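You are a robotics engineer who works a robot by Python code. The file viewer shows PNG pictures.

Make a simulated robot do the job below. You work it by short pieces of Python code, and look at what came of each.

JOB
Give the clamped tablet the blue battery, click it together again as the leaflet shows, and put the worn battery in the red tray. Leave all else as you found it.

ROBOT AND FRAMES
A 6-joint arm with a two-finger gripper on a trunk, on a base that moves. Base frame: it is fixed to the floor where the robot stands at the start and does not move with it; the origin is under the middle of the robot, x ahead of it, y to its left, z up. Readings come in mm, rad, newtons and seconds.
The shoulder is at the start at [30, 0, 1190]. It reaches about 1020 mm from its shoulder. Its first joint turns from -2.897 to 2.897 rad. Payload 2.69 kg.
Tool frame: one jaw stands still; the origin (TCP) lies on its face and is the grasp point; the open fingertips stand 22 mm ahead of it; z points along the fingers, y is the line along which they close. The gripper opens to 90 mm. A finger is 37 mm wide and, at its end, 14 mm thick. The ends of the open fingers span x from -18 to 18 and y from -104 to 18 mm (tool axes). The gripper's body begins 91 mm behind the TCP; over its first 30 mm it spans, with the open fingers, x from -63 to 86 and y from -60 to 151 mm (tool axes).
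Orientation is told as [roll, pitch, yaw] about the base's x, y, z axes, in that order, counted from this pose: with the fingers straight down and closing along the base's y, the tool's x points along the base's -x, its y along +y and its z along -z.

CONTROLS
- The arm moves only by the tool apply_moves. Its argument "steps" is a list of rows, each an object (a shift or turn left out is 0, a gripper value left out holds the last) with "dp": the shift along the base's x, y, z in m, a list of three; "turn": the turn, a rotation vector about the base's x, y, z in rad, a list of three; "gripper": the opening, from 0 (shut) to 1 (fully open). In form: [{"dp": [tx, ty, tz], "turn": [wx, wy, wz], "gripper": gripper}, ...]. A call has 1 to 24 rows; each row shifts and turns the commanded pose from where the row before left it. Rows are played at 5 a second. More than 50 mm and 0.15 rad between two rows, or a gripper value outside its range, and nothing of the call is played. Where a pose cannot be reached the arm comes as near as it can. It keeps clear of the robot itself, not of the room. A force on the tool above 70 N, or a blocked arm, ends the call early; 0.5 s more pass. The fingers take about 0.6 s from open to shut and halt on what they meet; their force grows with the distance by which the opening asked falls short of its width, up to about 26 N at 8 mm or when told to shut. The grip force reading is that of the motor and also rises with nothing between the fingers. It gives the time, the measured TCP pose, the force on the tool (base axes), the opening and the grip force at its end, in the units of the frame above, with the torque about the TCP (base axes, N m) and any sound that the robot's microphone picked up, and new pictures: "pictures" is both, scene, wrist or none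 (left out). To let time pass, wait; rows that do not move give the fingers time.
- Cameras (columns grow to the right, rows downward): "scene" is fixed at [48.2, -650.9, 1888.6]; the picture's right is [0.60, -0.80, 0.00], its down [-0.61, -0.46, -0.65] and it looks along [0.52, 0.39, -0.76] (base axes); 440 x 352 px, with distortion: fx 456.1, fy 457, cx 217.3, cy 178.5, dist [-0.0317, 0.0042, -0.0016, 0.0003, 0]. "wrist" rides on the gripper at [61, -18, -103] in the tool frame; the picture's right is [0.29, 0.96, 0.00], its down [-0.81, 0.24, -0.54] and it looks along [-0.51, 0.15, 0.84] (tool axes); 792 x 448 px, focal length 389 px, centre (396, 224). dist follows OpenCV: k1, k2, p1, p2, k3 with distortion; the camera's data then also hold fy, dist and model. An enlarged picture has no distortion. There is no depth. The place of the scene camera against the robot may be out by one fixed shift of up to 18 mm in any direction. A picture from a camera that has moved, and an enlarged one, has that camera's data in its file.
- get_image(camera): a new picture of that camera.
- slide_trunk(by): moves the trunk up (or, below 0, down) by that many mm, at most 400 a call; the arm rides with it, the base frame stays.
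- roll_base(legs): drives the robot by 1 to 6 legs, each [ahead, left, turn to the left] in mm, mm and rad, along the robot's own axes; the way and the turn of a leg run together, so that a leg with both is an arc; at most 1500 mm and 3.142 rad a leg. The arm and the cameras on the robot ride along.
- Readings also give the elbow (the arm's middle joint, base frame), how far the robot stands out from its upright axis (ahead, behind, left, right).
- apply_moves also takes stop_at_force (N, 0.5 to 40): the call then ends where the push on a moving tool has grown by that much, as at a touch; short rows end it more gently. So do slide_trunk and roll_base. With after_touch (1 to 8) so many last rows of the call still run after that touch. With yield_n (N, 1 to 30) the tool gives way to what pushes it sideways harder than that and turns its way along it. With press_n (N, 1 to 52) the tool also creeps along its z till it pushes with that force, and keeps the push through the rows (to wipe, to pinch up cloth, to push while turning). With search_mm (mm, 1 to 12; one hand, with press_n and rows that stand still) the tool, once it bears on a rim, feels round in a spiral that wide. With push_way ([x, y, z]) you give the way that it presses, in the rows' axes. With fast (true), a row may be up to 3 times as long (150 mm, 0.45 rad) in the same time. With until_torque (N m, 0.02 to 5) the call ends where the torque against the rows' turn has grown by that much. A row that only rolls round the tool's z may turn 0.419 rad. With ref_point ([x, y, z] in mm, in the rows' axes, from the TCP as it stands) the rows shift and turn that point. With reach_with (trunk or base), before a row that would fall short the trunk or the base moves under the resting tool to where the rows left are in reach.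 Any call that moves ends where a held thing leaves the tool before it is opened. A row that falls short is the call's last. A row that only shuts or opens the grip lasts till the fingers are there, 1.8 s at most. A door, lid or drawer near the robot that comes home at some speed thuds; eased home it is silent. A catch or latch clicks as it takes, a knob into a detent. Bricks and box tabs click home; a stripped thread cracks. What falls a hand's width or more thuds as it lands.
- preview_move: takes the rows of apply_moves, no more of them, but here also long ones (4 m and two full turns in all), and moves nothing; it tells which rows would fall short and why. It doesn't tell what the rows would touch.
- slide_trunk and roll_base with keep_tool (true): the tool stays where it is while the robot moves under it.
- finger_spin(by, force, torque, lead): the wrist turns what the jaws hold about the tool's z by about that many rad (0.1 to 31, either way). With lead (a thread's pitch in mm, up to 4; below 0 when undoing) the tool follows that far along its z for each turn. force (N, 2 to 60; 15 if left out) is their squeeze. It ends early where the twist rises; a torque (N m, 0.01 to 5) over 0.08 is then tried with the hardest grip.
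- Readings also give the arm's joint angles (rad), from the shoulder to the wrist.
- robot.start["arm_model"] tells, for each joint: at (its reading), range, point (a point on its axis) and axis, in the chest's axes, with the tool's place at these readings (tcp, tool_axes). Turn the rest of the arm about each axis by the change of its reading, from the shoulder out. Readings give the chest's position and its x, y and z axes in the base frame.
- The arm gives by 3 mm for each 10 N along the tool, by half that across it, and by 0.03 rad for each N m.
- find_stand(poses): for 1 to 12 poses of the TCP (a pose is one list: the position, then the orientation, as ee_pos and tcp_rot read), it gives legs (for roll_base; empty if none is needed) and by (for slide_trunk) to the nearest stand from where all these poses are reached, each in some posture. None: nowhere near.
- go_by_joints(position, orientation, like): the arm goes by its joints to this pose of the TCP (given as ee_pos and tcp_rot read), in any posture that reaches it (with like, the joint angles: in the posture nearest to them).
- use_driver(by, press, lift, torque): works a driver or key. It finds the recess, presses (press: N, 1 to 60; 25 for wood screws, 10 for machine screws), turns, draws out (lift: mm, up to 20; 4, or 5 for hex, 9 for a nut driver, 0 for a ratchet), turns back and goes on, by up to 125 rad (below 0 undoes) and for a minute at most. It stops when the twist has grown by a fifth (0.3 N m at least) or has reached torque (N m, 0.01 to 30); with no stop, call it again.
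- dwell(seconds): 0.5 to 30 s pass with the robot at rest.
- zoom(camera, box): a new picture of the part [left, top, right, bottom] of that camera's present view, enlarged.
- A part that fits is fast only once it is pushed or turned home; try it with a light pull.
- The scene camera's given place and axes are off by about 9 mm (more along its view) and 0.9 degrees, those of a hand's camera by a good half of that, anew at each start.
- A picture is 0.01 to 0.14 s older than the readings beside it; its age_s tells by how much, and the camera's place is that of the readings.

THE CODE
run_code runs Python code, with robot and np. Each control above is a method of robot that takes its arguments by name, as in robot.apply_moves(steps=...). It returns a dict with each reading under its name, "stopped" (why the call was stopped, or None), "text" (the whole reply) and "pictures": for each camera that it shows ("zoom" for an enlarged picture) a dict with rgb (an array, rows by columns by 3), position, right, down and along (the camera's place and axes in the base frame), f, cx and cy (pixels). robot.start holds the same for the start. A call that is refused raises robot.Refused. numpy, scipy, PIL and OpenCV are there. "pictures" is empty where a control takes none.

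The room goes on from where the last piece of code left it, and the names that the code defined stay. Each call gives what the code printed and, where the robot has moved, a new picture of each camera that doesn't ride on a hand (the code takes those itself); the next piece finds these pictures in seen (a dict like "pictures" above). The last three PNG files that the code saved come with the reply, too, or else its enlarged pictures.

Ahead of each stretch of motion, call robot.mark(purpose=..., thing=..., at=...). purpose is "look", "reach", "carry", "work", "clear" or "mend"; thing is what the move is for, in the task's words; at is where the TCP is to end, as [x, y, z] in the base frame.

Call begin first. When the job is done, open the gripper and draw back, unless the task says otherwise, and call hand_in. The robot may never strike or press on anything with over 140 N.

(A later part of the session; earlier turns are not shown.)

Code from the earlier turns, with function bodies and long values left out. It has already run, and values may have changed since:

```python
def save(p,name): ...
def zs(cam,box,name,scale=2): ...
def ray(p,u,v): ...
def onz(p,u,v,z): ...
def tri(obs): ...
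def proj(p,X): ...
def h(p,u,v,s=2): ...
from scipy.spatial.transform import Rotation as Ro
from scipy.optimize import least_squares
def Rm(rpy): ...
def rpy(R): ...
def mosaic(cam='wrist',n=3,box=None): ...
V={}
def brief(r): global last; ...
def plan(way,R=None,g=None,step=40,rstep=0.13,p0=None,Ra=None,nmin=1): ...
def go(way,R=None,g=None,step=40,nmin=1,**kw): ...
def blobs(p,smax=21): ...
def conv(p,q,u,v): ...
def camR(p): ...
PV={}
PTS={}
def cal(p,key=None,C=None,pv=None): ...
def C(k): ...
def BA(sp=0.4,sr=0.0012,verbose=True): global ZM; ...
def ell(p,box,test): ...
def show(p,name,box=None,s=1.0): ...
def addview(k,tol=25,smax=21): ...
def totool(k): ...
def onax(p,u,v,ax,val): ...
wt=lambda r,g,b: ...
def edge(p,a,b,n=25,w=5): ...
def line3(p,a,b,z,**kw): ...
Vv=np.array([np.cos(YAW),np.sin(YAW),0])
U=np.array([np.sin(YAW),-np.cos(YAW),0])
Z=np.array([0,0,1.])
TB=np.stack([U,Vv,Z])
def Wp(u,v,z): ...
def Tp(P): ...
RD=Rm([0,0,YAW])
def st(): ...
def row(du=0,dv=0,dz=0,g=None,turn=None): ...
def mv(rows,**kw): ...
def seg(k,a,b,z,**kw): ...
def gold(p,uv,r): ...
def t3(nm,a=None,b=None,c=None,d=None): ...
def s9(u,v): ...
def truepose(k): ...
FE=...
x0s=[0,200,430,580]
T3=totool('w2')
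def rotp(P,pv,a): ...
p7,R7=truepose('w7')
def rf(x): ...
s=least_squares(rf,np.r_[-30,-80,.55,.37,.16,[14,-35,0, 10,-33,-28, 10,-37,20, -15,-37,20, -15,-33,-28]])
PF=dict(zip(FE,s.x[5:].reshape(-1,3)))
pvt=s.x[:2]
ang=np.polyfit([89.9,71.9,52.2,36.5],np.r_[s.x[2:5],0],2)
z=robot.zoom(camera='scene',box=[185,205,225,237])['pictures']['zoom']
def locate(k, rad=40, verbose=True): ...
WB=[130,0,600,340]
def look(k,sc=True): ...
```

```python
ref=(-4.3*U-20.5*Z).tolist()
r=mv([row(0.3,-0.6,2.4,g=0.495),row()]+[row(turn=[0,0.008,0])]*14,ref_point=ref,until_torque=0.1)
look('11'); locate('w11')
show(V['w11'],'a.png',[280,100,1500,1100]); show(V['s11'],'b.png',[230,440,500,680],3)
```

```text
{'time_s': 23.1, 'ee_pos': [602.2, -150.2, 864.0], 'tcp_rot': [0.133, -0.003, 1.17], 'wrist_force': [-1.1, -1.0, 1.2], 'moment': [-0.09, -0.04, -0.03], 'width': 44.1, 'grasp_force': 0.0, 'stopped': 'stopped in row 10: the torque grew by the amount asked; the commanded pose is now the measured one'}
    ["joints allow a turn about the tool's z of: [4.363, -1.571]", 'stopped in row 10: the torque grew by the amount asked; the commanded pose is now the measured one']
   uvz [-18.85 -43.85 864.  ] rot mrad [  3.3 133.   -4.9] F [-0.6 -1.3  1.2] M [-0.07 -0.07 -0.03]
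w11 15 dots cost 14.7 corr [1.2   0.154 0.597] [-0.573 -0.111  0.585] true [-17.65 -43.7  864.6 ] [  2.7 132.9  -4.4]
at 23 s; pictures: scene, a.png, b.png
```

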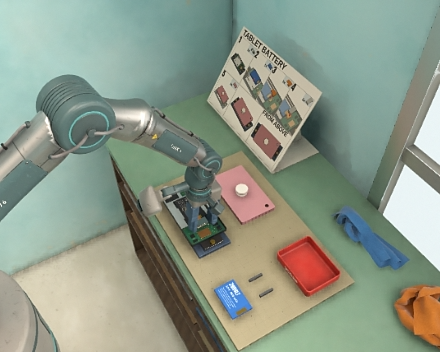

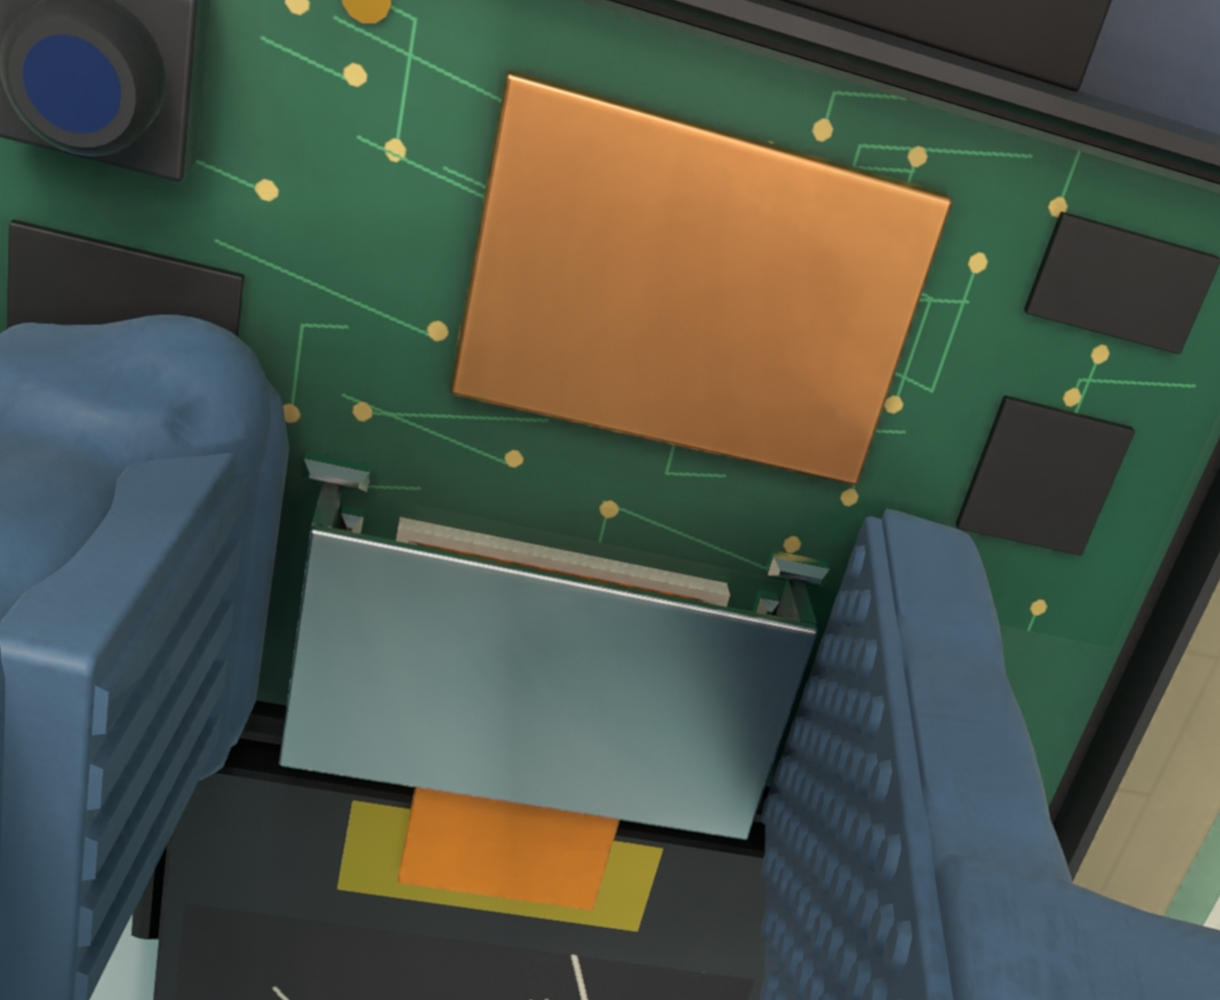

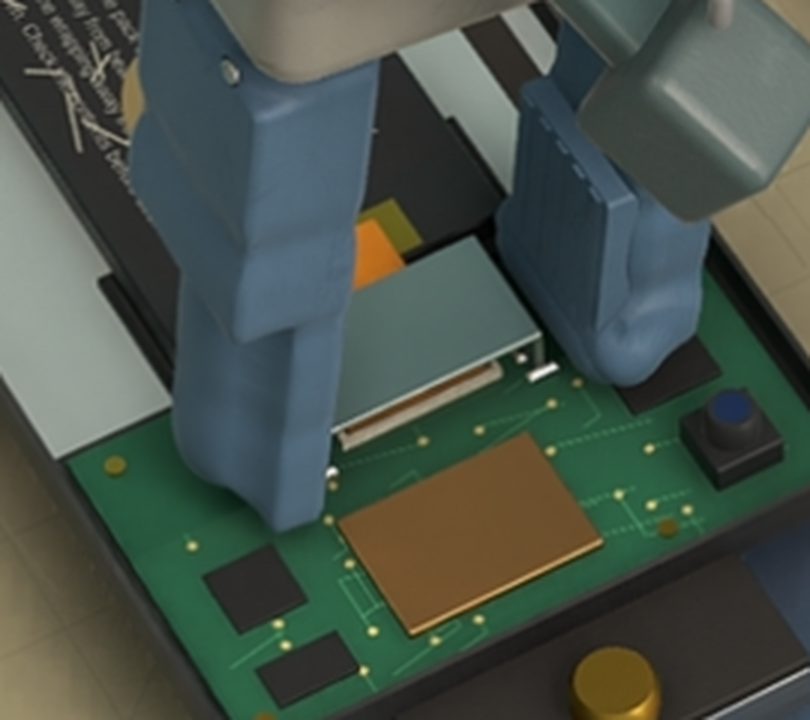

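```python
r=mv([row(1.7,0,0.2),row(),row(g=0.42),row(),row(g=0.34),row(),row()])
look('12'); locate('w12')
show(V['w12'],'a.png',[280,100,1500,1100]); show(V['s12'],'b.png',[230,440,500,680],3)
```

```text
{'time_s': 25.4, 'ee_pos': [604.3, -150.6, 862.8], 'tcp_rot': [0.133, -0.001, 1.172], 'wrist_force': [-0.7, -1.8, 0.2], 'moment': [0.06, 0.18, 0.02], 'width': 39.4, 'grasp_force': 24.8, 'stopped': None}
    ['mean force: [-1.08, 0.11, 0.72]', "joints allow a turn about the tool's z of: [4.363, -1.571]"]
   uvz [-16.76 -43.41 862.8 ] rot mrad [  1.2 133.   -3.1] F [ 0.  -1.9  0.2] M [-0.01  0.19  0.02]
w12 14 dots cost 10.5 corr [ 1.375  1.085 -0.402] [-1.237  0.093  1.285] true [-15.39 -42.33 862.4 ] [ -0.1 133.1  -1.9]
at 25 s; pictures: scene, a.png, b.png
```

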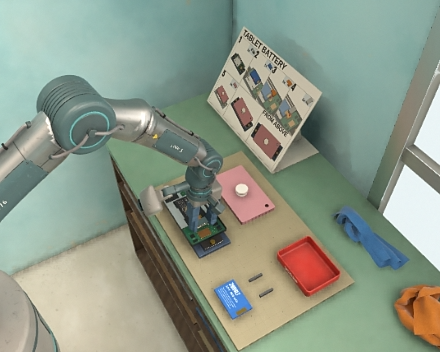

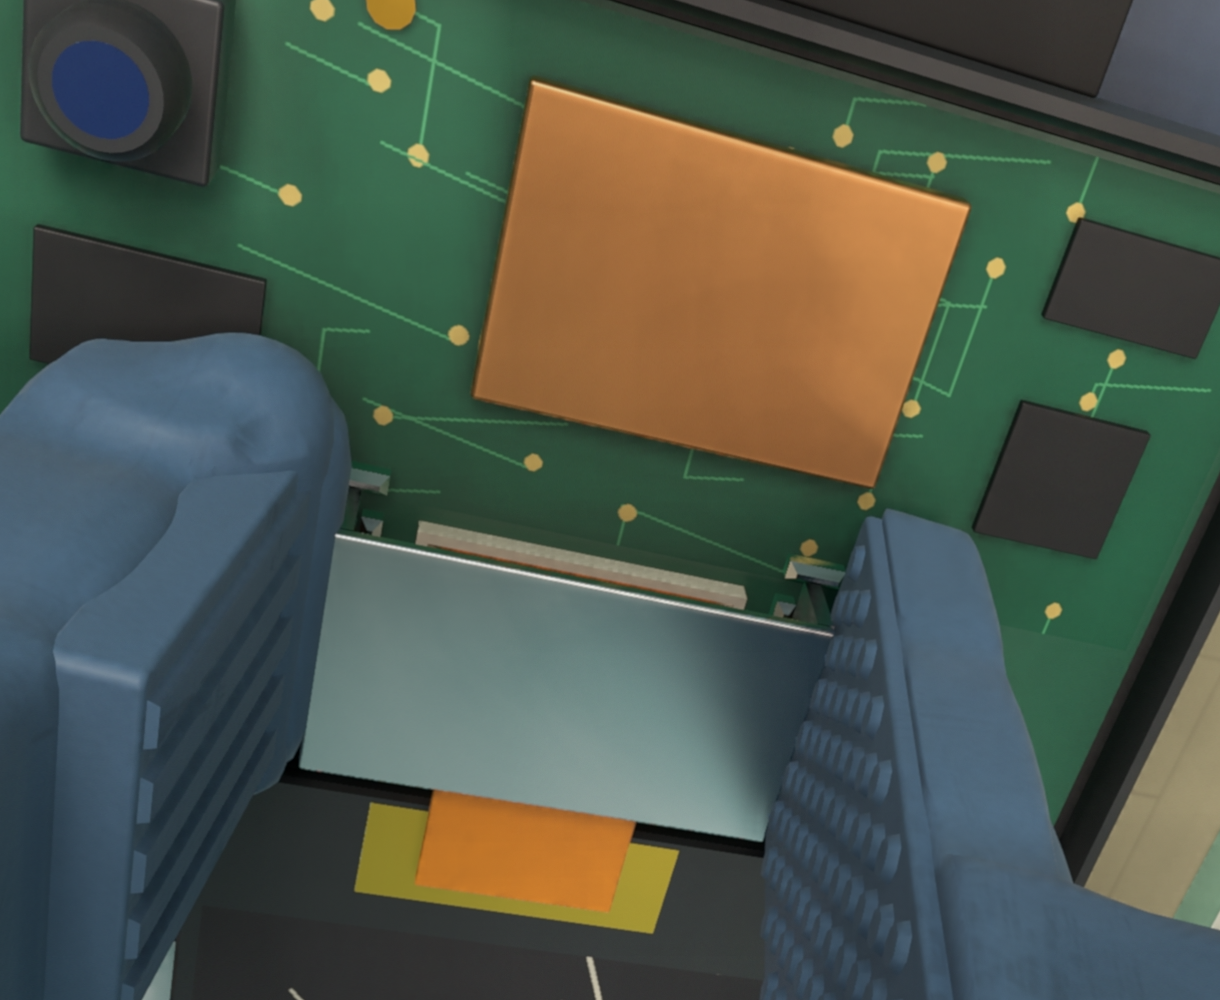

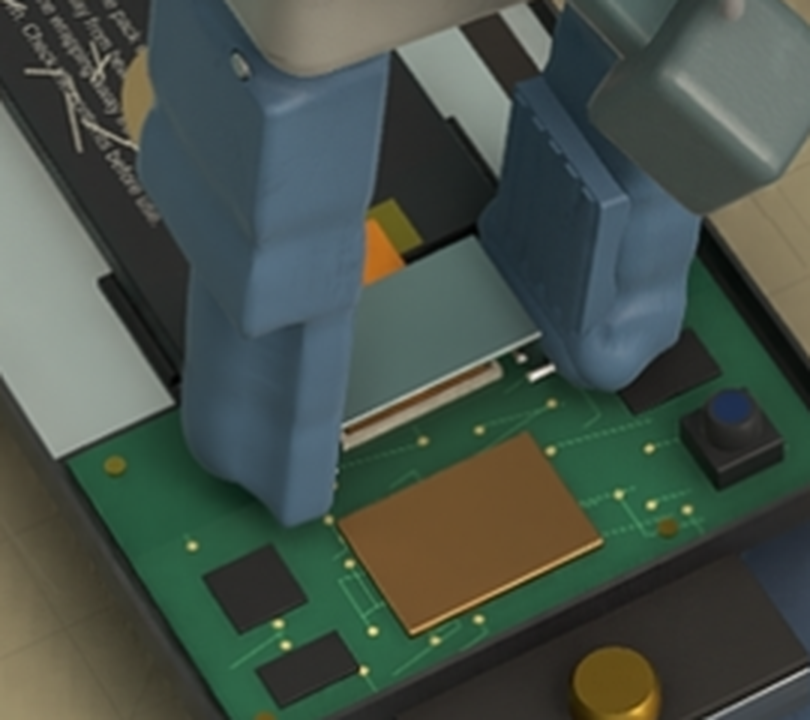

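```python
for k in V:
    if k[0]=='w':
        p=V[k]; R=Rm(p['rot']); print(k,R.T@(p['position']-p['tcp']),Ro.from_matrix((R.T@camR(p))@(Rm(V['w0']['rot']).T@camR(V['w0'])).T).as_rotvec()*1e3)
g=robot.get_image(camera='wrist'); print(g['text'],{k:v for k,v in g.items() if k not in('pictures','text')},g['pictures']['wrist']['position'],V['w12']['position'])
```

```text
w0 [  62.061  -19.324 -103.2  ] [0. 0. 0.]
w1 [  62.846  -17.831 -101.972] [-0.057 -1.214  4.206]
w2 [  59.488  -18.007 -102.211] [0.672 1.401 3.268]
w3 [  61.074  -18.93  -102.84 ] [ 1.177 -1.195  1.951]
w4 [  63.031  -17.277 -103.146] [0.784 1.675 4.902]
w5 [  62.564  -17.42  -101.58 ] [-0.522  1.836  2.852]
w6 [  63.252  -18.388 -101.19 ] [0.325 0.591 4.686]
w7 [  60.486  -18.608 -101.98 ] [-0.595  2.309  2.692]
w8 [  60.823  -17.959 -101.443] [1.459 1.45  3.196]
w9 [  59.259  -17.297 -102.875] [2.394 0.612 2.48 ]
w10 [  61.201  -17.073 -101.813] [0.268 1.208 3.588]
w11 [  60.958  -17.993 -101.365] [ 1.719 -0.528  4.187]
w12 [  62.446  -17.237 -103.462] [-0.514 -1.572  4.664]
taken {'stopped': None, 'taken': ''} [ 608.4 -220.2  963. ] [ 608.4 -220.2  963. ]
at 25 s; pictures: none, as the robot has not moved
```

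```python
ks=[k for k in V if k[0]=='w']
c0=np.mean([Rm(V[k]['rot']).T@(V[k]['position']-V[k]['tcp']) for k in ks],0); Rc0=Ro.from_matrix([Rm(V[k]['rot']).T@camR(V[k]) for k in ks]).mean().as_matrix(); print(c0)
def fixpose(p):
    R=camR(p)@Rc0.T; p.setdefault('read',(p['tcp'],p['rot'])); p['rot']=rpy(R); p['tcp']=p['position']-R@c0; return p
for k in ks: fixpose(V[k])
def look(k,sc=True,box=None):
    V['w'+k]=fixpose(mosaic(n=4,box=box or WB))
    if sc: V['s'+k]=mosaic('scene',6,[140,130,290,280] if sc is True else sc)
for k in('w9','w10','w11','w12'): locate(k)
robot.mark(purpose='work',thing="grey shield over the connector",at=Wp(-17,-43,880).tolist())
r=mv([row(0,0,1.5),row(0,0,2),row(0,0,2.5),row(0,0,3),row(0,0,4),row(0,0,5)],stop_at_force=25)
look('13'); locate('w13')
show(V['w13'],'a.png',[280,100,1500,1100]); show(V['s13'],'b.png',[230,440,500,680],3)
```

```text
[  61.499  -17.95  -102.237]
w9 15 dots cost 1.0 corr [-0.265 -0.621 -1.091] [-0.332  0.24  -0.536] true [-23.9  -41.66 880.4 ] [-3.4  1.4  3.1]
w10 15 dots cost 9.6 corr [1.032 0.062 0.107] [-0.413  0.417  0.424] true [-18.9  -42.66 861.21] [ 0.8 76.7  2.1]
w11 15 dots cost 14.7 corr [1.2   0.154 0.596] [-0.574 -0.109  0.585] true [-17.54 -43.04 863.75] [  3.7 131.7  -5.3]
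w12 14 dots cost 10.6 corr [ 1.376  1.086 -0.401] [-1.235  0.091  1.284] true [-15.94 -43.04 863.86] [  1.9 134.1  -3.4]
{'time_s': 27.1, 'ee_pos': [604.1, -150.5, 882.2], 'tcp_rot': [0.129, 0.0, 1.171], 'wrist_force': [0.5, 0.0, 0.4], 'moment': [-0.03, 0.02, 0.01], 'width': 39.4, 'grasp_force': 24.2, 'stopped': None}
    ["joints allow a turn about the tool's z of: [4.363, -1.571]", 'heard: pop']
   uvz [-16.99 -43.4  882.2 ] rot mrad [  0.3 129.   -4.1] F [0.5 0.2 0.4] M [-0.04  0.01  0.01]
w13 15 dots cost 0.7 corr [-0.089  0.087 -0.553] [0.017 0.425 1.403] true [-16.12 -43.23 882.27] [  0.3 129.6  -4.2]
at 27 s; pictures: scene, a.png, b.png
```

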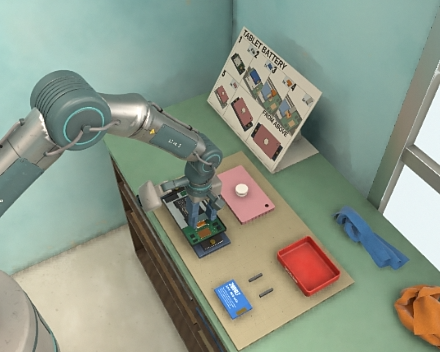

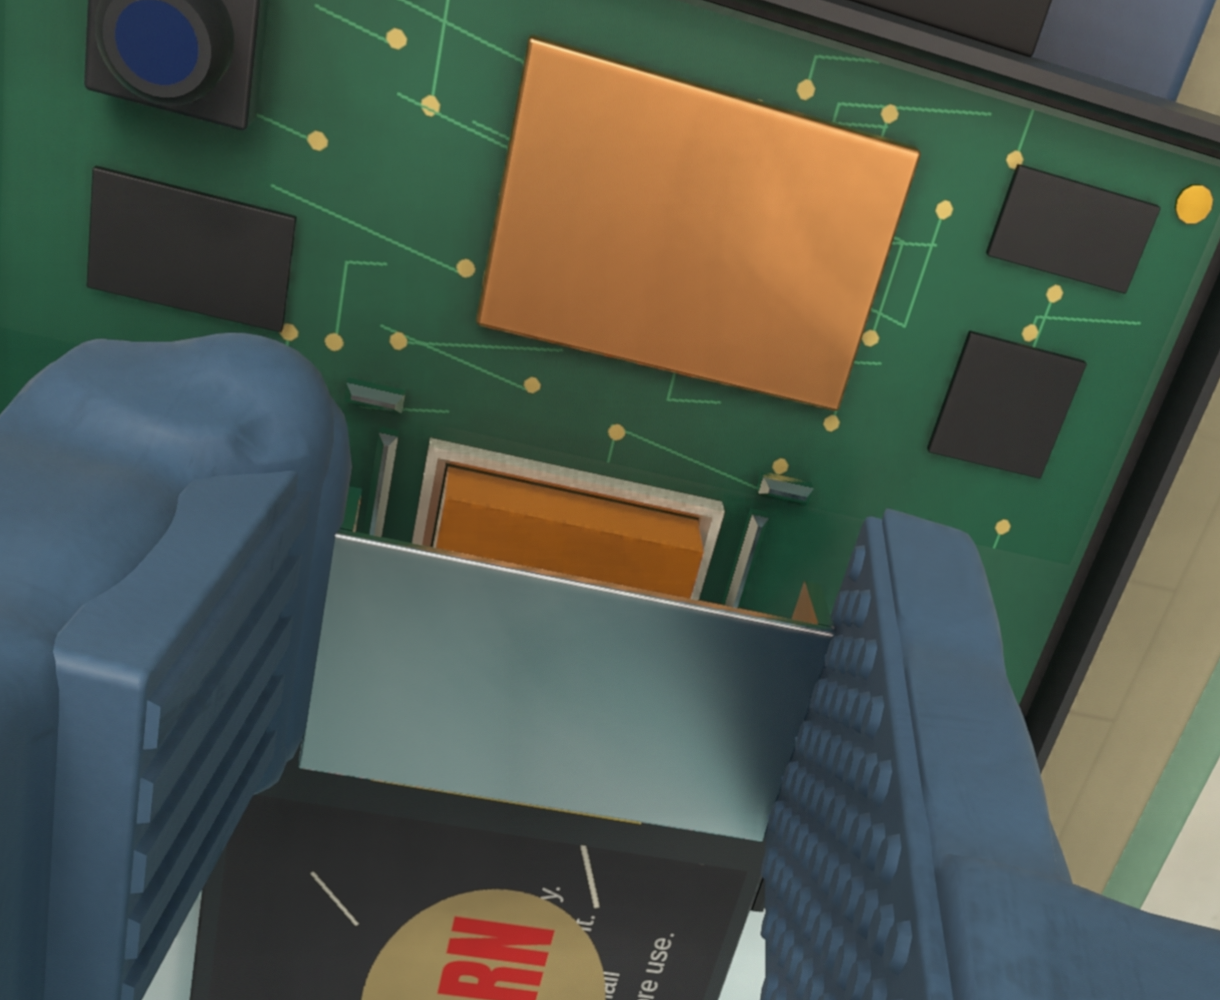

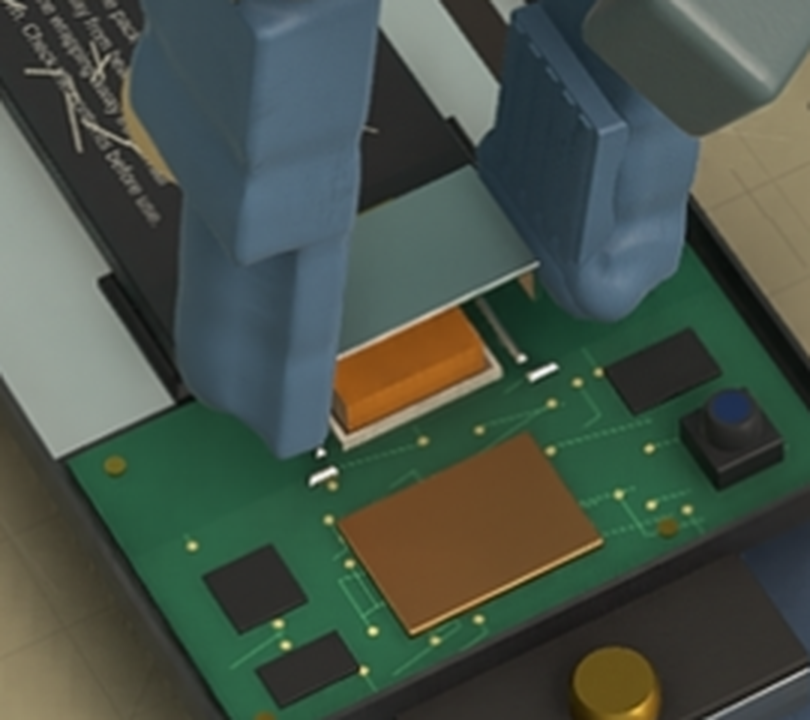

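```python
def RT(t,yaw=0,ru=0): return Ro.from_rotvec(t*Vv+yaw*Z+ru*U).as_matrix()@RD
robot.mark(purpose='carry',thing="grey shield",at=Wp(85,-160,837).tolist())
r=go([Wp(0,-62,890),Wp(70,-143,880),Wp(85,-160,860),Wp(85,-160,843)],RT(0.133),step=30); st()
r=mv([row(0,0,-1.5)]*9,stop_at_force=2.5)
look('14',[170,180,320,330])
show(V['w14'],'a.png',[280,100,1500,1100],0.7); show(V['s14'],'b.png',[300,150,700,550],2)
```

```text
{'time_s': 29.1, 'ee_pos': [653.5, -298.0, 842.4], 'tcp_rot': [0.133, -0.001, 1.173], 'wrist_force': [1.1, -0.2, -0.3], 'moment': [-0.03, 0.01, -0.01], 'width': 39.4, 'grasp_force': 24.8, 'stopped': None}
    ["joints allow a turn about the tool's z of: [4.538, -1.396]"]
   uvz [  85.45 -160.46  842.4 ] rot mrad [  1.1 133.   -2.1] F [ 1.1  0.2 -0.3] M [-0.03 -0.   -0.01]
{'time_s': 30.9, 'ee_pos': [654.2, -298.7, 836.5], 'tcp_rot': [0.133, -0.001, 1.171], 'wrist_force': [-0.6, 0.4, 0.1], 'moment': [0.02, 0.01, 0.04], 'width': 39.4, 'grasp_force': 24.5, 'stopped': "stopped in row 6: the force on the tool changed by as much as was asked; the commanded pose now lies on the row's line, as far along as the tool got"}
    ["joints allow a turn about the tool's z of: [4.538, -1.396]", "stopped in row 6: the force on the tool changed by as much as was asked; the commanded pose now lies on the row's line, as far along as the tool got"]
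   uvz [  86.36 -160.84  836.5 ] rot mrad [  1.3 133.   -4.1] F [-0.7  0.1  0.1] M [0.01 0.02 0.04]
at 31 s; pictures: scene, a.png, b.png
```

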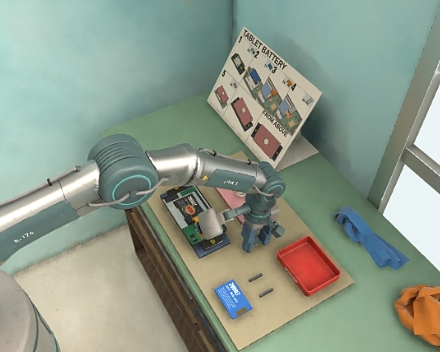

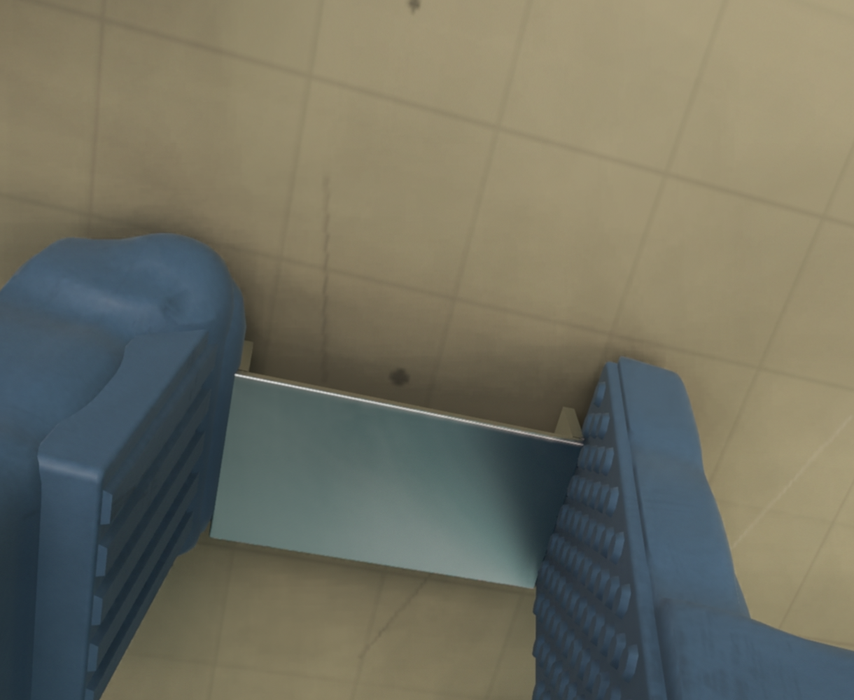

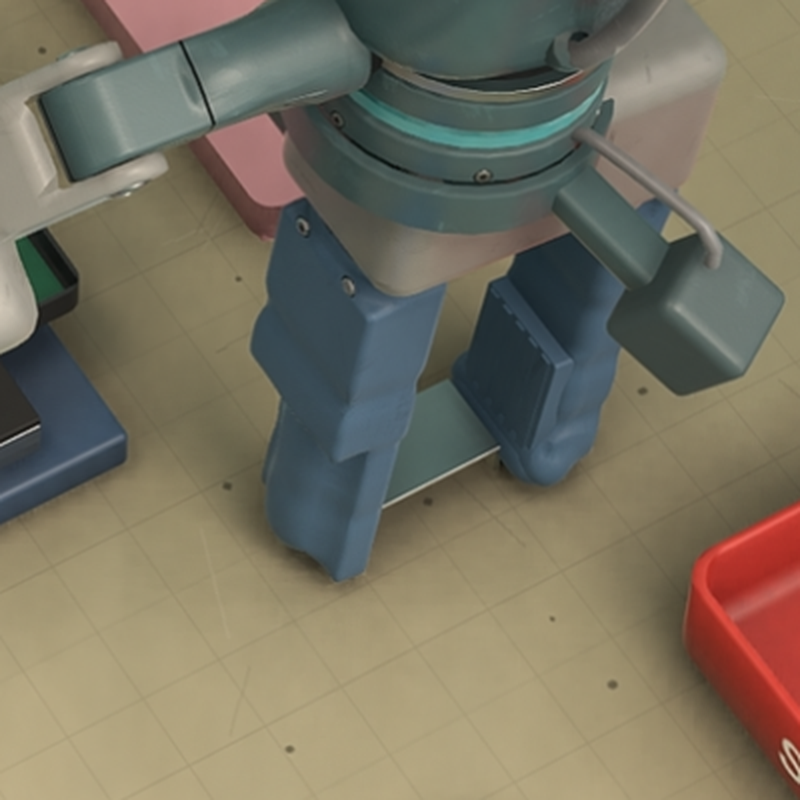

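```python
robot.mark(purpose='clear',thing="grey shield",at=Wp(83,-160,862).tolist())
r=mv([row(0,0,0.3,g=0.51),row(-2.3,0,1),row(0,0,8),row(0,0,14)])
look('15',[170,180,320,330])
robot.mark(purpose='reach',thing="orange connector",at=Wp(-10,-42,866).tolist())
r=go([Wp(75,-150,885),Wp(10,-68,895),Wp(-12,-43,882)],RT(0.14),g=0.37,step=30); st()
look('16'); locate('w16')
show(V['w15'],'a.png',[280,100,1500,1100],0.6); show(V['w16'],'b.png',[480,300,1300,1000],1.5); show(V['s16'],'c.png',[230,440,500,680],4)
```

```text
{'time_s': 33.0, 'ee_pos': [651.2, -296.6, 860.2], 'tcp_rot': [0.136, -0.002, 1.171], 'wrist_force': [-0.6, -0.8, 0.6], 'moment': [0.01, 0.04, 0.0], 'width': 45.5, 'grasp_force': 0.1, 'stopped': None}
    ["joints allow a turn about the tool's z of: [4.538, -1.396]"]
   uvz [  82.79 -160.06  860.2 ] rot mrad [  2.3 136.   -4. ] F [-0.2 -1.   0.6] M [-0.01  0.04  0.  ]
{'time_s': 34.7, 'ee_pos': [608.2, -150.4, 881.1], 'tcp_rot': [0.139, -0.003, 1.18], 'wrist_force': [-0.2, 0.7, -1.1], 'moment': [0.01, 0.01, 0.03], 'width': 33.6, 'grasp_force': 0.0, 'stopped': None}
    ["joints allow a turn about the tool's z of: [4.363, -1.396]"]
   uvz [-13.24 -41.73 881.1 ] rot mrad [  2.7 139.    5.1] F [-0.5  0.6 -1.1] M [0.01 0.01 0.03]
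w16 15 dots cost 1.2 corr [0.687 1.045 0.313] [-0.719 -0.329  0.325] true [-12.42 -41.81 881.36] [  1.1 138.2   4.3]
at 35 s; pictures: scene, a.png, b.png, c.png
```

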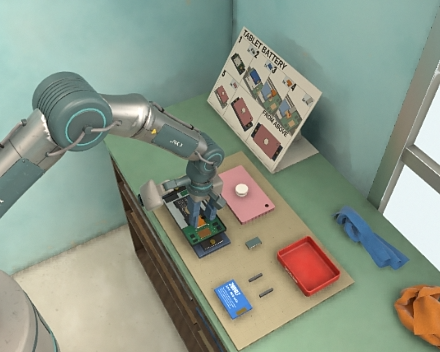

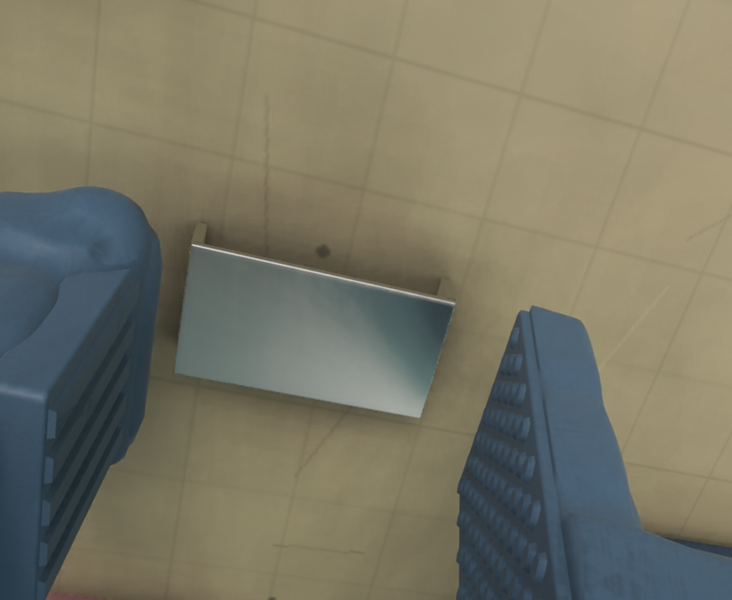

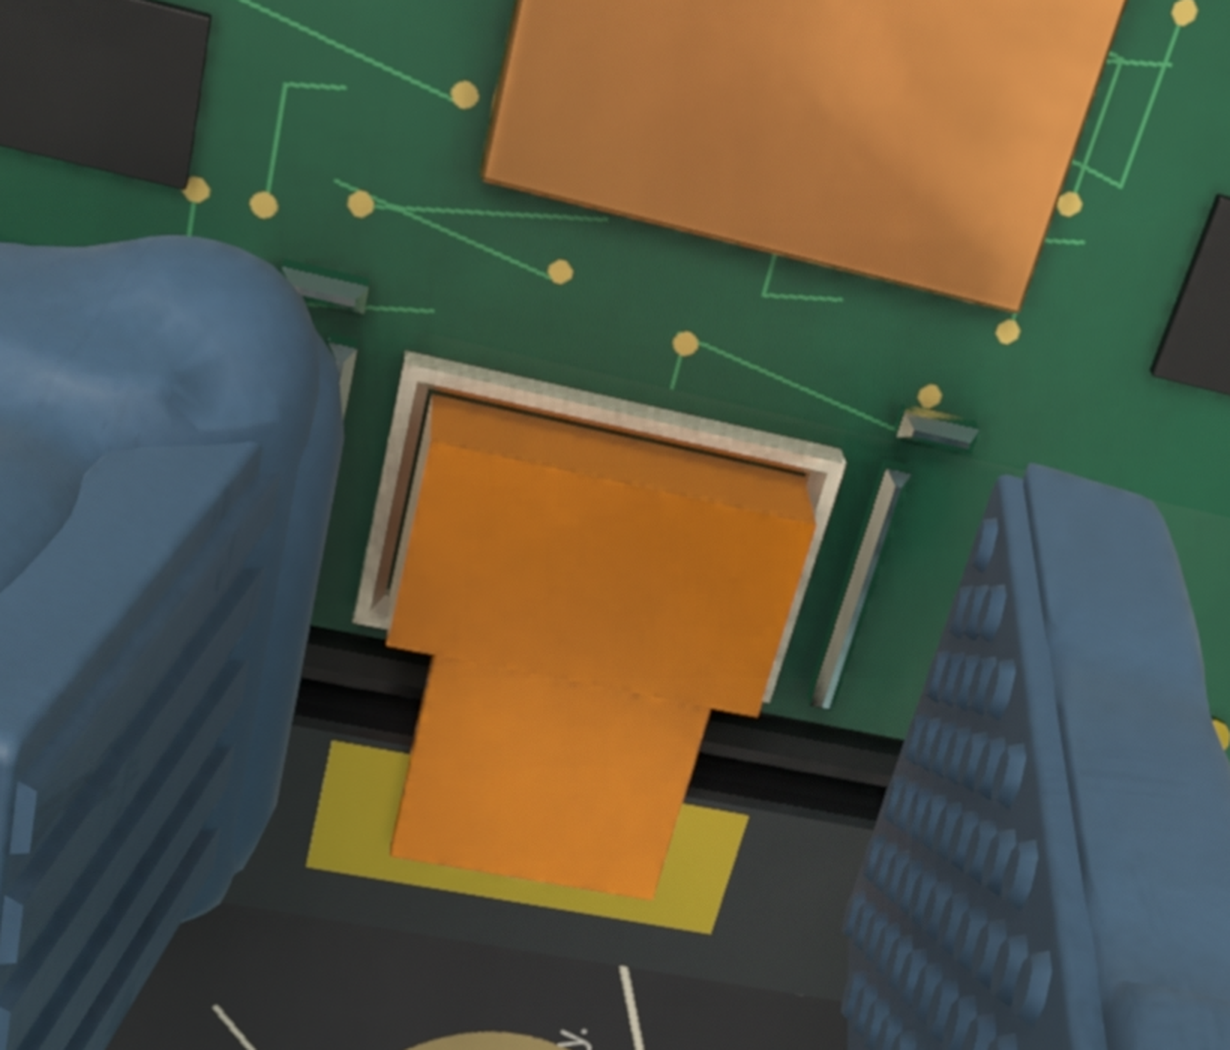

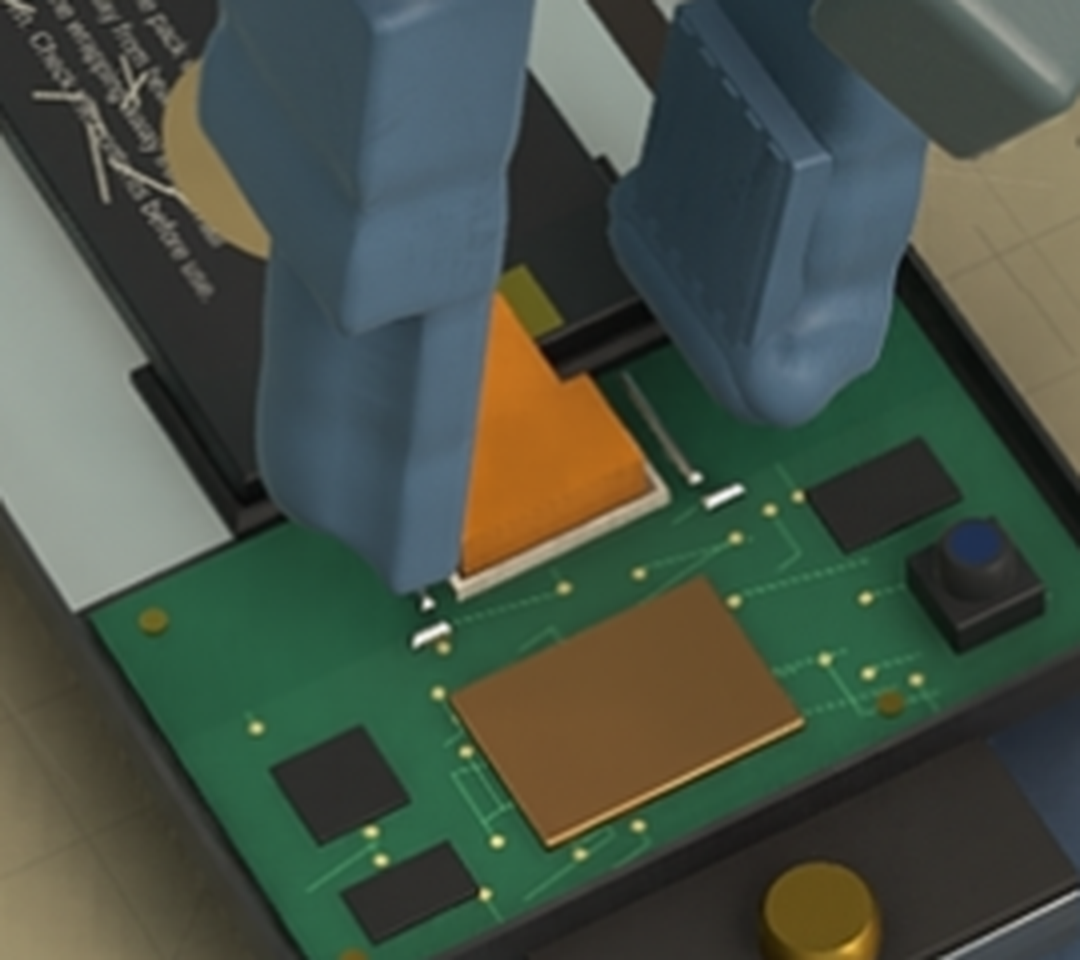

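```python
def cw(k,box,s): return lambda u,v:(C(k),(u+.5)/s-.5+box[0],(v+.5)/s-.5+box[1])
a=cw('w16',[480,300],1.5); b=cw('s16',[230,440],4)
for nm,p,q in[('top +u-v',(430,441),(645,462)),('top +u+v',(386,644),(587,373)),('notch',(432,655),(563,382)),('top -u-v',(815,521),(463,545)),('sock +u-v',(406,358),(668,492)),('sock -u-v',(846,463),(458,588)),('sock base -u',(841,450),(460,600)),('rail +u',(344,360),(695,472)),('rail -u',(897,485),(427,597)),('clip-u',(912,432),(445,624))]:
    X,e=tri([a(*p),b(*q)]); print(nm,Tp(X),e)
for z in(848,848.5): print([Tp(onz(*a(*p),z)) for p in[(430,441),(815,521),(759,716),(386,644),(392,855),(654,899)]])
z=robot.zoom(camera='scene',box=[196,205,220,224])['pictures']['zoom']; show((255*np.clip((z['rgb']-25)/100.,0,1)**0.8).astype(np.uint8),'b.png',None,2.5)
```

```text
top +u-v [ 11.9 -46.4 847.8] [0.3, 0.3]
top +u+v [ 11.94 -32.73 848.9 ] [0.1, 0.1]
notch [  9.05 -32.31 848.6 ] [0.0, 0.0]
top -u-v [-12.05 -46.65 848.4 ] [0.0, 0.0]
sock +u-v [ 13.84 -48.95 843.1 ] [0.1, 0.1]
sock -u-v [-14.04 -48.89 843.8 ] [0.1, 0.1]
sock base -u [-14.04 -48.89 841.5 ] [0.1, 0.1]
rail +u [ 17.49 -48.62 844.3 ] [0.1, 0.1]
rail -u [-17.71 -48.15 843.7 ] [0.1, 0.1]
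clip-u [-17.56 -51.88 843.2 ] [0.2, 0.2]
[array([ 11.84, -46.22, 848.  ]), array([-12.16, -46.47, 848.  ]), array([-12.46, -32.12, 848.  ]), array([ 11.91, -32.14, 848.  ]), array([  8.69, -16.53, 848.  ]), array([ -9.23, -16.53, 848.  ])]
[array([ 11.87, -46.44, 848.5 ]), array([-12.03, -46.69, 848.5 ]), array([-12.34, -32.4 , 848.5 ]), array([ 11.94, -32.41, 848.5 ]), array([  8.74, -16.86, 848.5 ]), array([ -9.12, -16.86, 848.5 ])]
at 35 s; pictures: b.png
```

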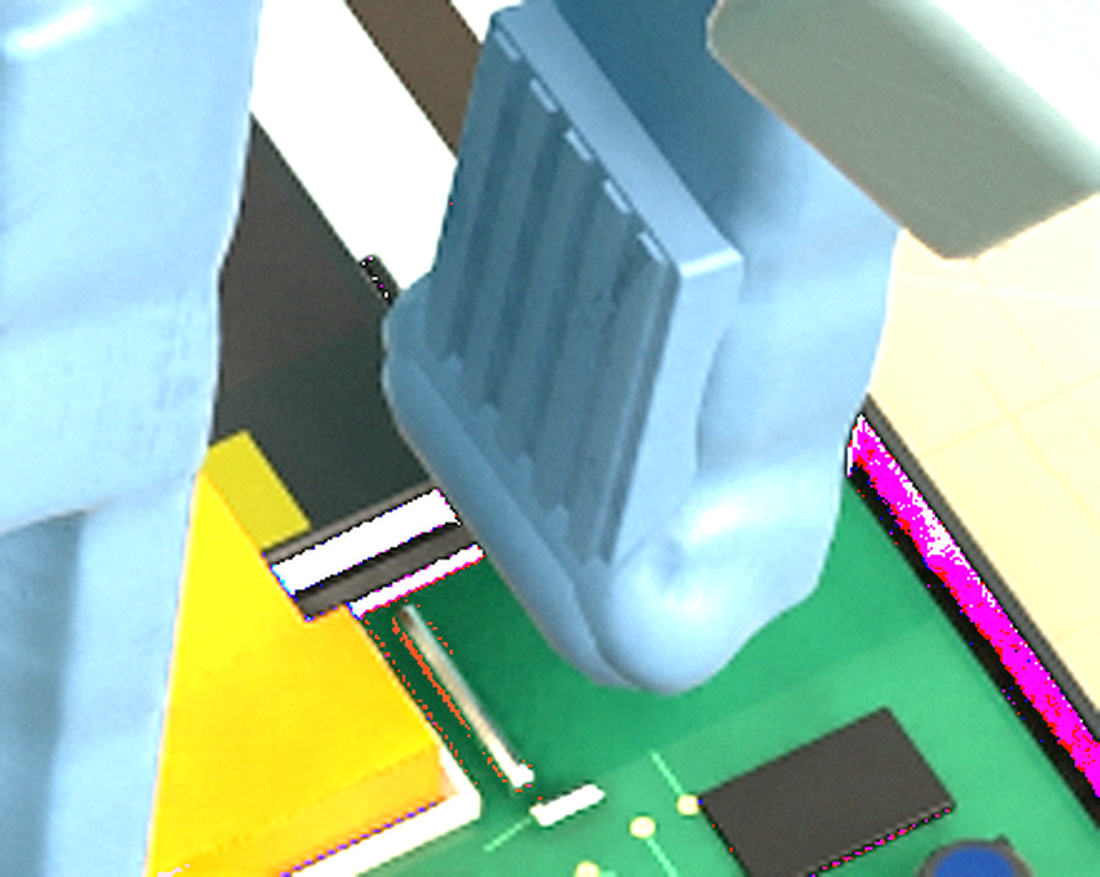

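```python
r=mv([row(1.5,-0.4,-5,g=0.32,turn=[0,0,-0.002]),row(1.3,-0.3,-5,turn=[0,0,-0.002]),row(0,0,-3)]+[row(0,0,-1.0)]*7,stop_at_force=2.5)
look('17'); locate('w17')
show(V['w17'],'b.png',[480,300,1300,1000],1.2); show(V['s17'],'c.png',[230,440,500,680],3)
```

```text
{'time_s': 36.8, 'ee_pos': [611.3, -153.9, 862.8], 'tcp_rot': [0.141, -0.004, 1.178], 'wrist_force': [0.0, 0.5, 2.5], 'moment': [-0.05, -0.01, -0.01], 'width': 27.8, 'grasp_force': 0.2, 'stopped': None}
    ["joints allow a turn about the tool's z of: [4.363, -1.571]"]
   uvz [ -9.03 -43.76 862.8 ] rot mrad [  3.8 141.    3.1] F [-0.2  0.5  2.5] M [-0.04 -0.03 -0.01]
w17 13 dots cost 11.6 corr [ 0.003  0.873 -0.611] [-0.709  0.837 -0.336] true [ -9.17 -42.89 863.6 ] [  3.8 139.3   4.1]
at 37 s; pictures: scene, b.png, c.png
```

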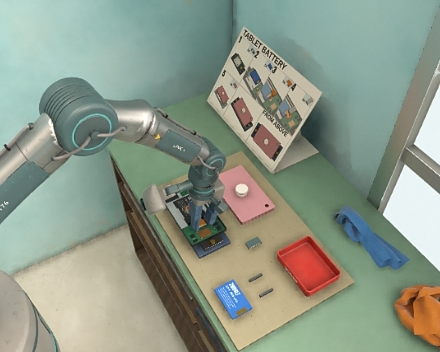

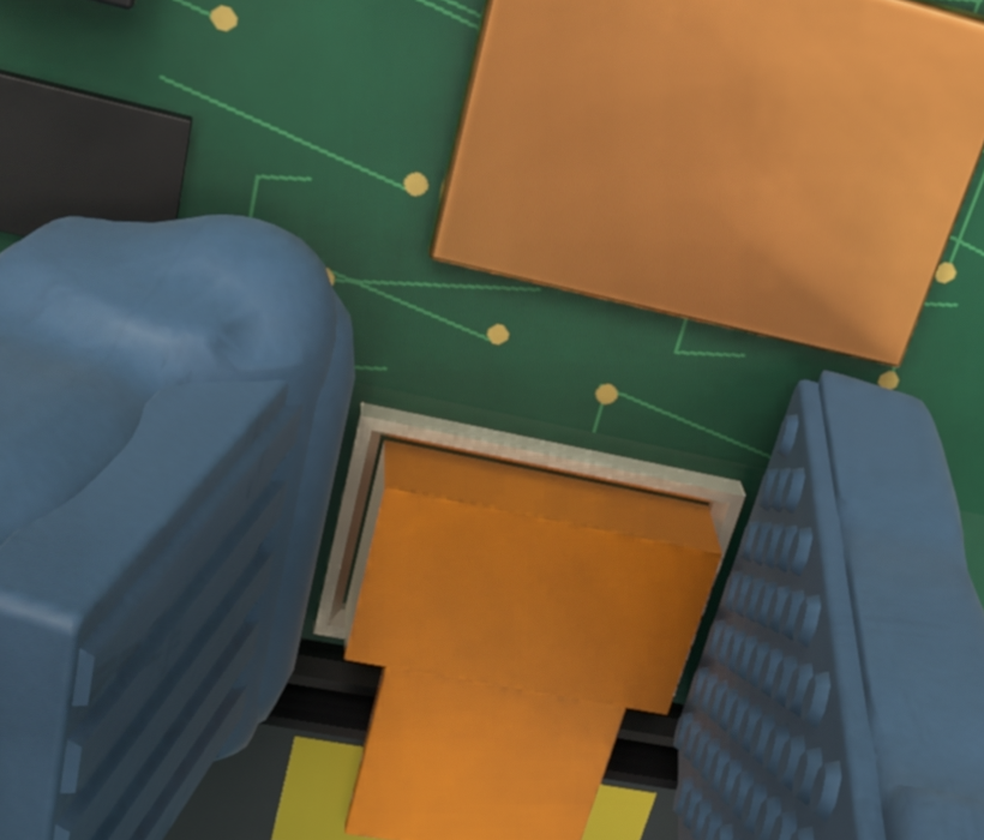

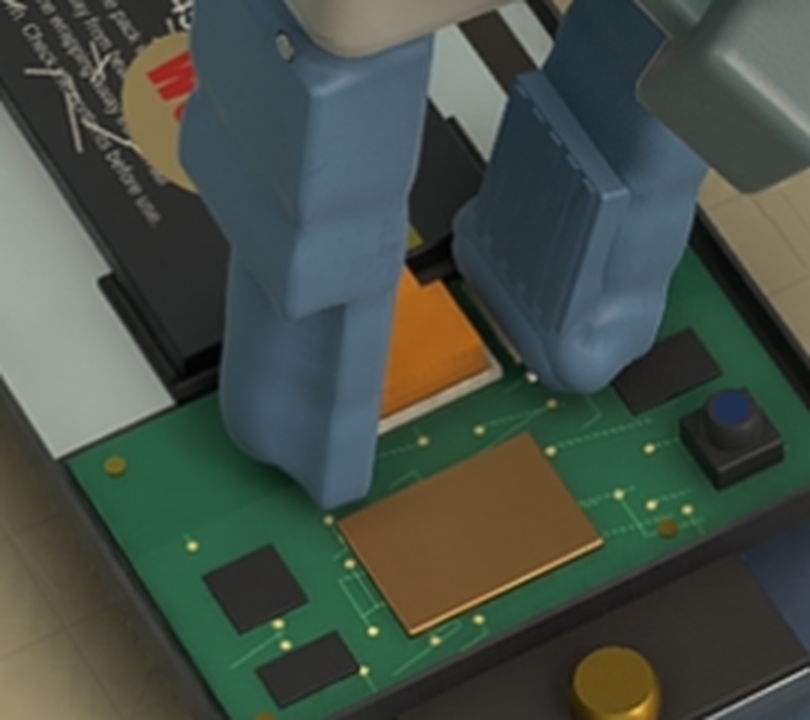

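```python
r=mv([row(0.2,0,1.4),row(1.4,0,0),row(g=0.24),row(),row(g=0.16),row(),row()])
look('18'); locate('w18')
show(V['w18'],'b.png',[480,300,1300,1000],1.2); show(V['s18'],'c.png',[230,440,500,680],3)
```

```text
{'time_s': 39.0, 'ee_pos': [613.8, -153.7, 864.6], 'tcp_rot': [0.144, -0.005, 1.176], 'wrist_force': [-2.0, 0.7, 3.7], 'moment': [0.0, -0.01, -0.02], 'width': 14.0, 'grasp_force': 0.0, 'stopped': None}
    ['mean force: [-1.56, 0.24, 1.74]', "joints allow a turn about the tool's z of: [4.363, -1.571]"]
   uvz [ -6.8  -42.61 864.6 ] rot mrad [  4.9 144.    1.2] F [-2.1 -0.1  3.7] M [ 0.   -0.01 -0.02]
w18 14 dots cost 9.8 corr [ 0.407 -0.267 -0.797] [-1.424  0.45  -0.299] true [ -7.68 -42.45 864.2 ] [  3.5 144.3  -0.1]
at 39 s; pictures: scene, b.png, c.png
```

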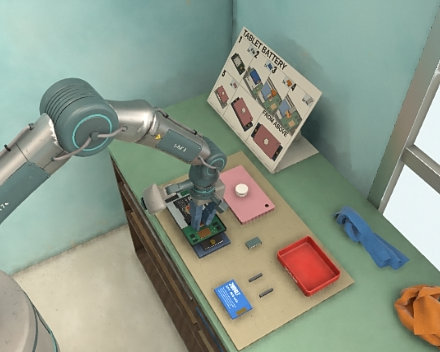

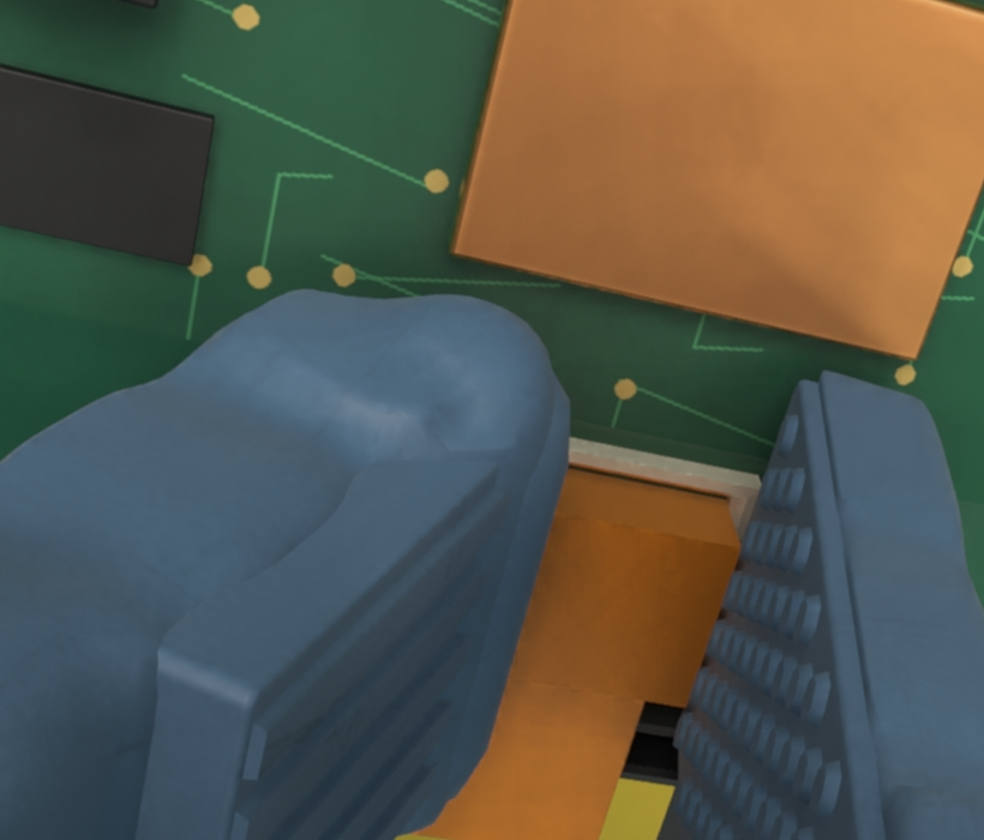

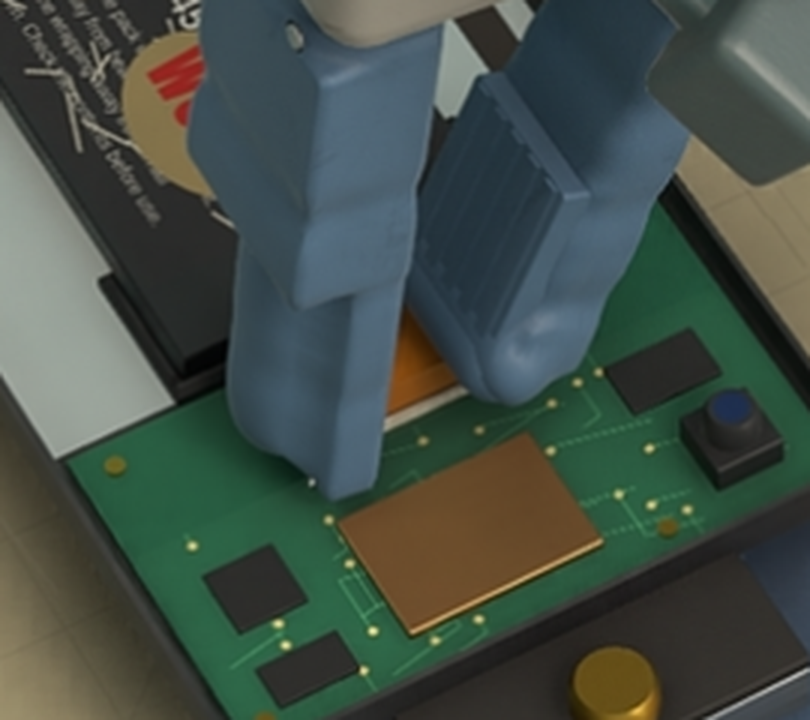

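```python
Aobs=[('w0',271/1.4,191/1.4+180),('w1',866/1.4-360+200,236/1.4+180),('w2',1379/1.4-720+430,299/1.4+180),('w4',1887/1.4-1080+580,359/1.4+180),('w9',942,531),('w10',467,541),('w11',512,554),('w12',577,572),('w16',257/1.5+480,443/1.5+300),('w17',284/1.2+480,379/1.2+300),('w18',499/1.2+480,451/1.2+300)]
def axp(p,u,v,ax,val):
    o,d=ray(p,u,v); return o+d*(val-o[ax])/d[ax]
for xa in(11,12.5,14):
    P=np.array([axp(totool(k),u,v,0,xa) for k,u,v in Aobs])[:,1:]
    s=least_squares(lambda c:np.linalg.norm(P-c[:2],axis=1)-c[2],[-40,-88,90]); print(xa,s.x,s.fun.round(2))
    an=np.arctan2(-(P[:,0]-s.x[0]),P[:,1]-s.x[1]); print([(V[k]['width'],round(a,3)) for (k,_,_),a in zip(Aobs,an)])
    if xa==12.5: PIV=s.x[:2]; ANG=np.polyfit([V[k]['width'] for k,_,_ in Aobs],an,3)
p16,R16=truepose('w16'); a=cw('w16',[480,300],1.5); b=cw('s16',[230,440],4)
for nm,p,q in[('A',(257,443),(758,343)),('padtop',(8,752),(797,170))]:
    X,e=tri([a(*p),b(*q)]); print(nm,R16.T@(X-p16),e)
ims=[(255*np.clip((V[k]['rgb'][y:y+90,x:x+90].astype(float)-25)/110.,0,1)**0.8).astype(np.uint8) for k,x,y in(('s16',372,468),('s17',372,492),('s13',382,468))]
show(np.hstack(ims),'a.png',None,6)
```

```text
11 [-44.483 -96.513 106.386] [-0.2   0.22  0.46 -0.19  0.02  0.19 -0.07 -0.13 -0.38 -0.34  0.43]
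[(89.9, np.float64(0.46)), (71.9, np.float64(0.279)), (52.2, np.float64(0.086)), (36.5, np.float64(-0.056)), (50.5, np.float64(0.075)), (47.7, np.float64(0.045)), (44.1, np.float64(0.014)), (39.4, np.float64(-0.032)), (33.6, np.float64(-0.086)), (27.8, np.float64(-0.134)), (14.0, np.float64(-0.268))]
12.5 [-43.735 -96.682 103.28 ] [-0.19  0.21  0.45 -0.19  0.02  0.18 -0.07 -0.12 -0.37 -0.33  0.41]
[(89.9, np.float64(0.46)), (71.9, np.float64(0.279)), (52.2, np.float64(0.086)), (36.5, np.float64(-0.056)), (50.5, np.float64(0.075)), (47.7, np.float64(0.045)), (44.1, np.float64(0.014)), (39.4, np.float64(-0.032)), (33.6, np.float64(-0.086)), (27.8, np.float64(-0.134)), (14.0, np.float64(-0.268))]
14 [-42.986 -96.85  100.175] [-0.19  0.21  0.43 -0.18  0.02  0.17 -0.07 -0.12 -0.36 -0.32  0.4 ]
[(89.9, np.float64(0.46)), (71.9, np.float64(0.279)), (52.2, np.float64(0.086)), (36.5, np.float64(-0.056)), (50.5, np.float64(0.075)), (47.7, np.float64(0.045)), (44.1, np.float64(0.014)), (39.4, np.float64(-0.032)), (33.6, np.float64(-0.086)), (27.8, np.float64(-0.134)), (14.0, np.float64(-0.268))]
A [ 15.825 -33.975  -0.847] [0.2, 0.2]
padtop [ 14.195 -36.718 -28.183] [0.3, 0.3]
at 39 s; pictures: a.png
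```

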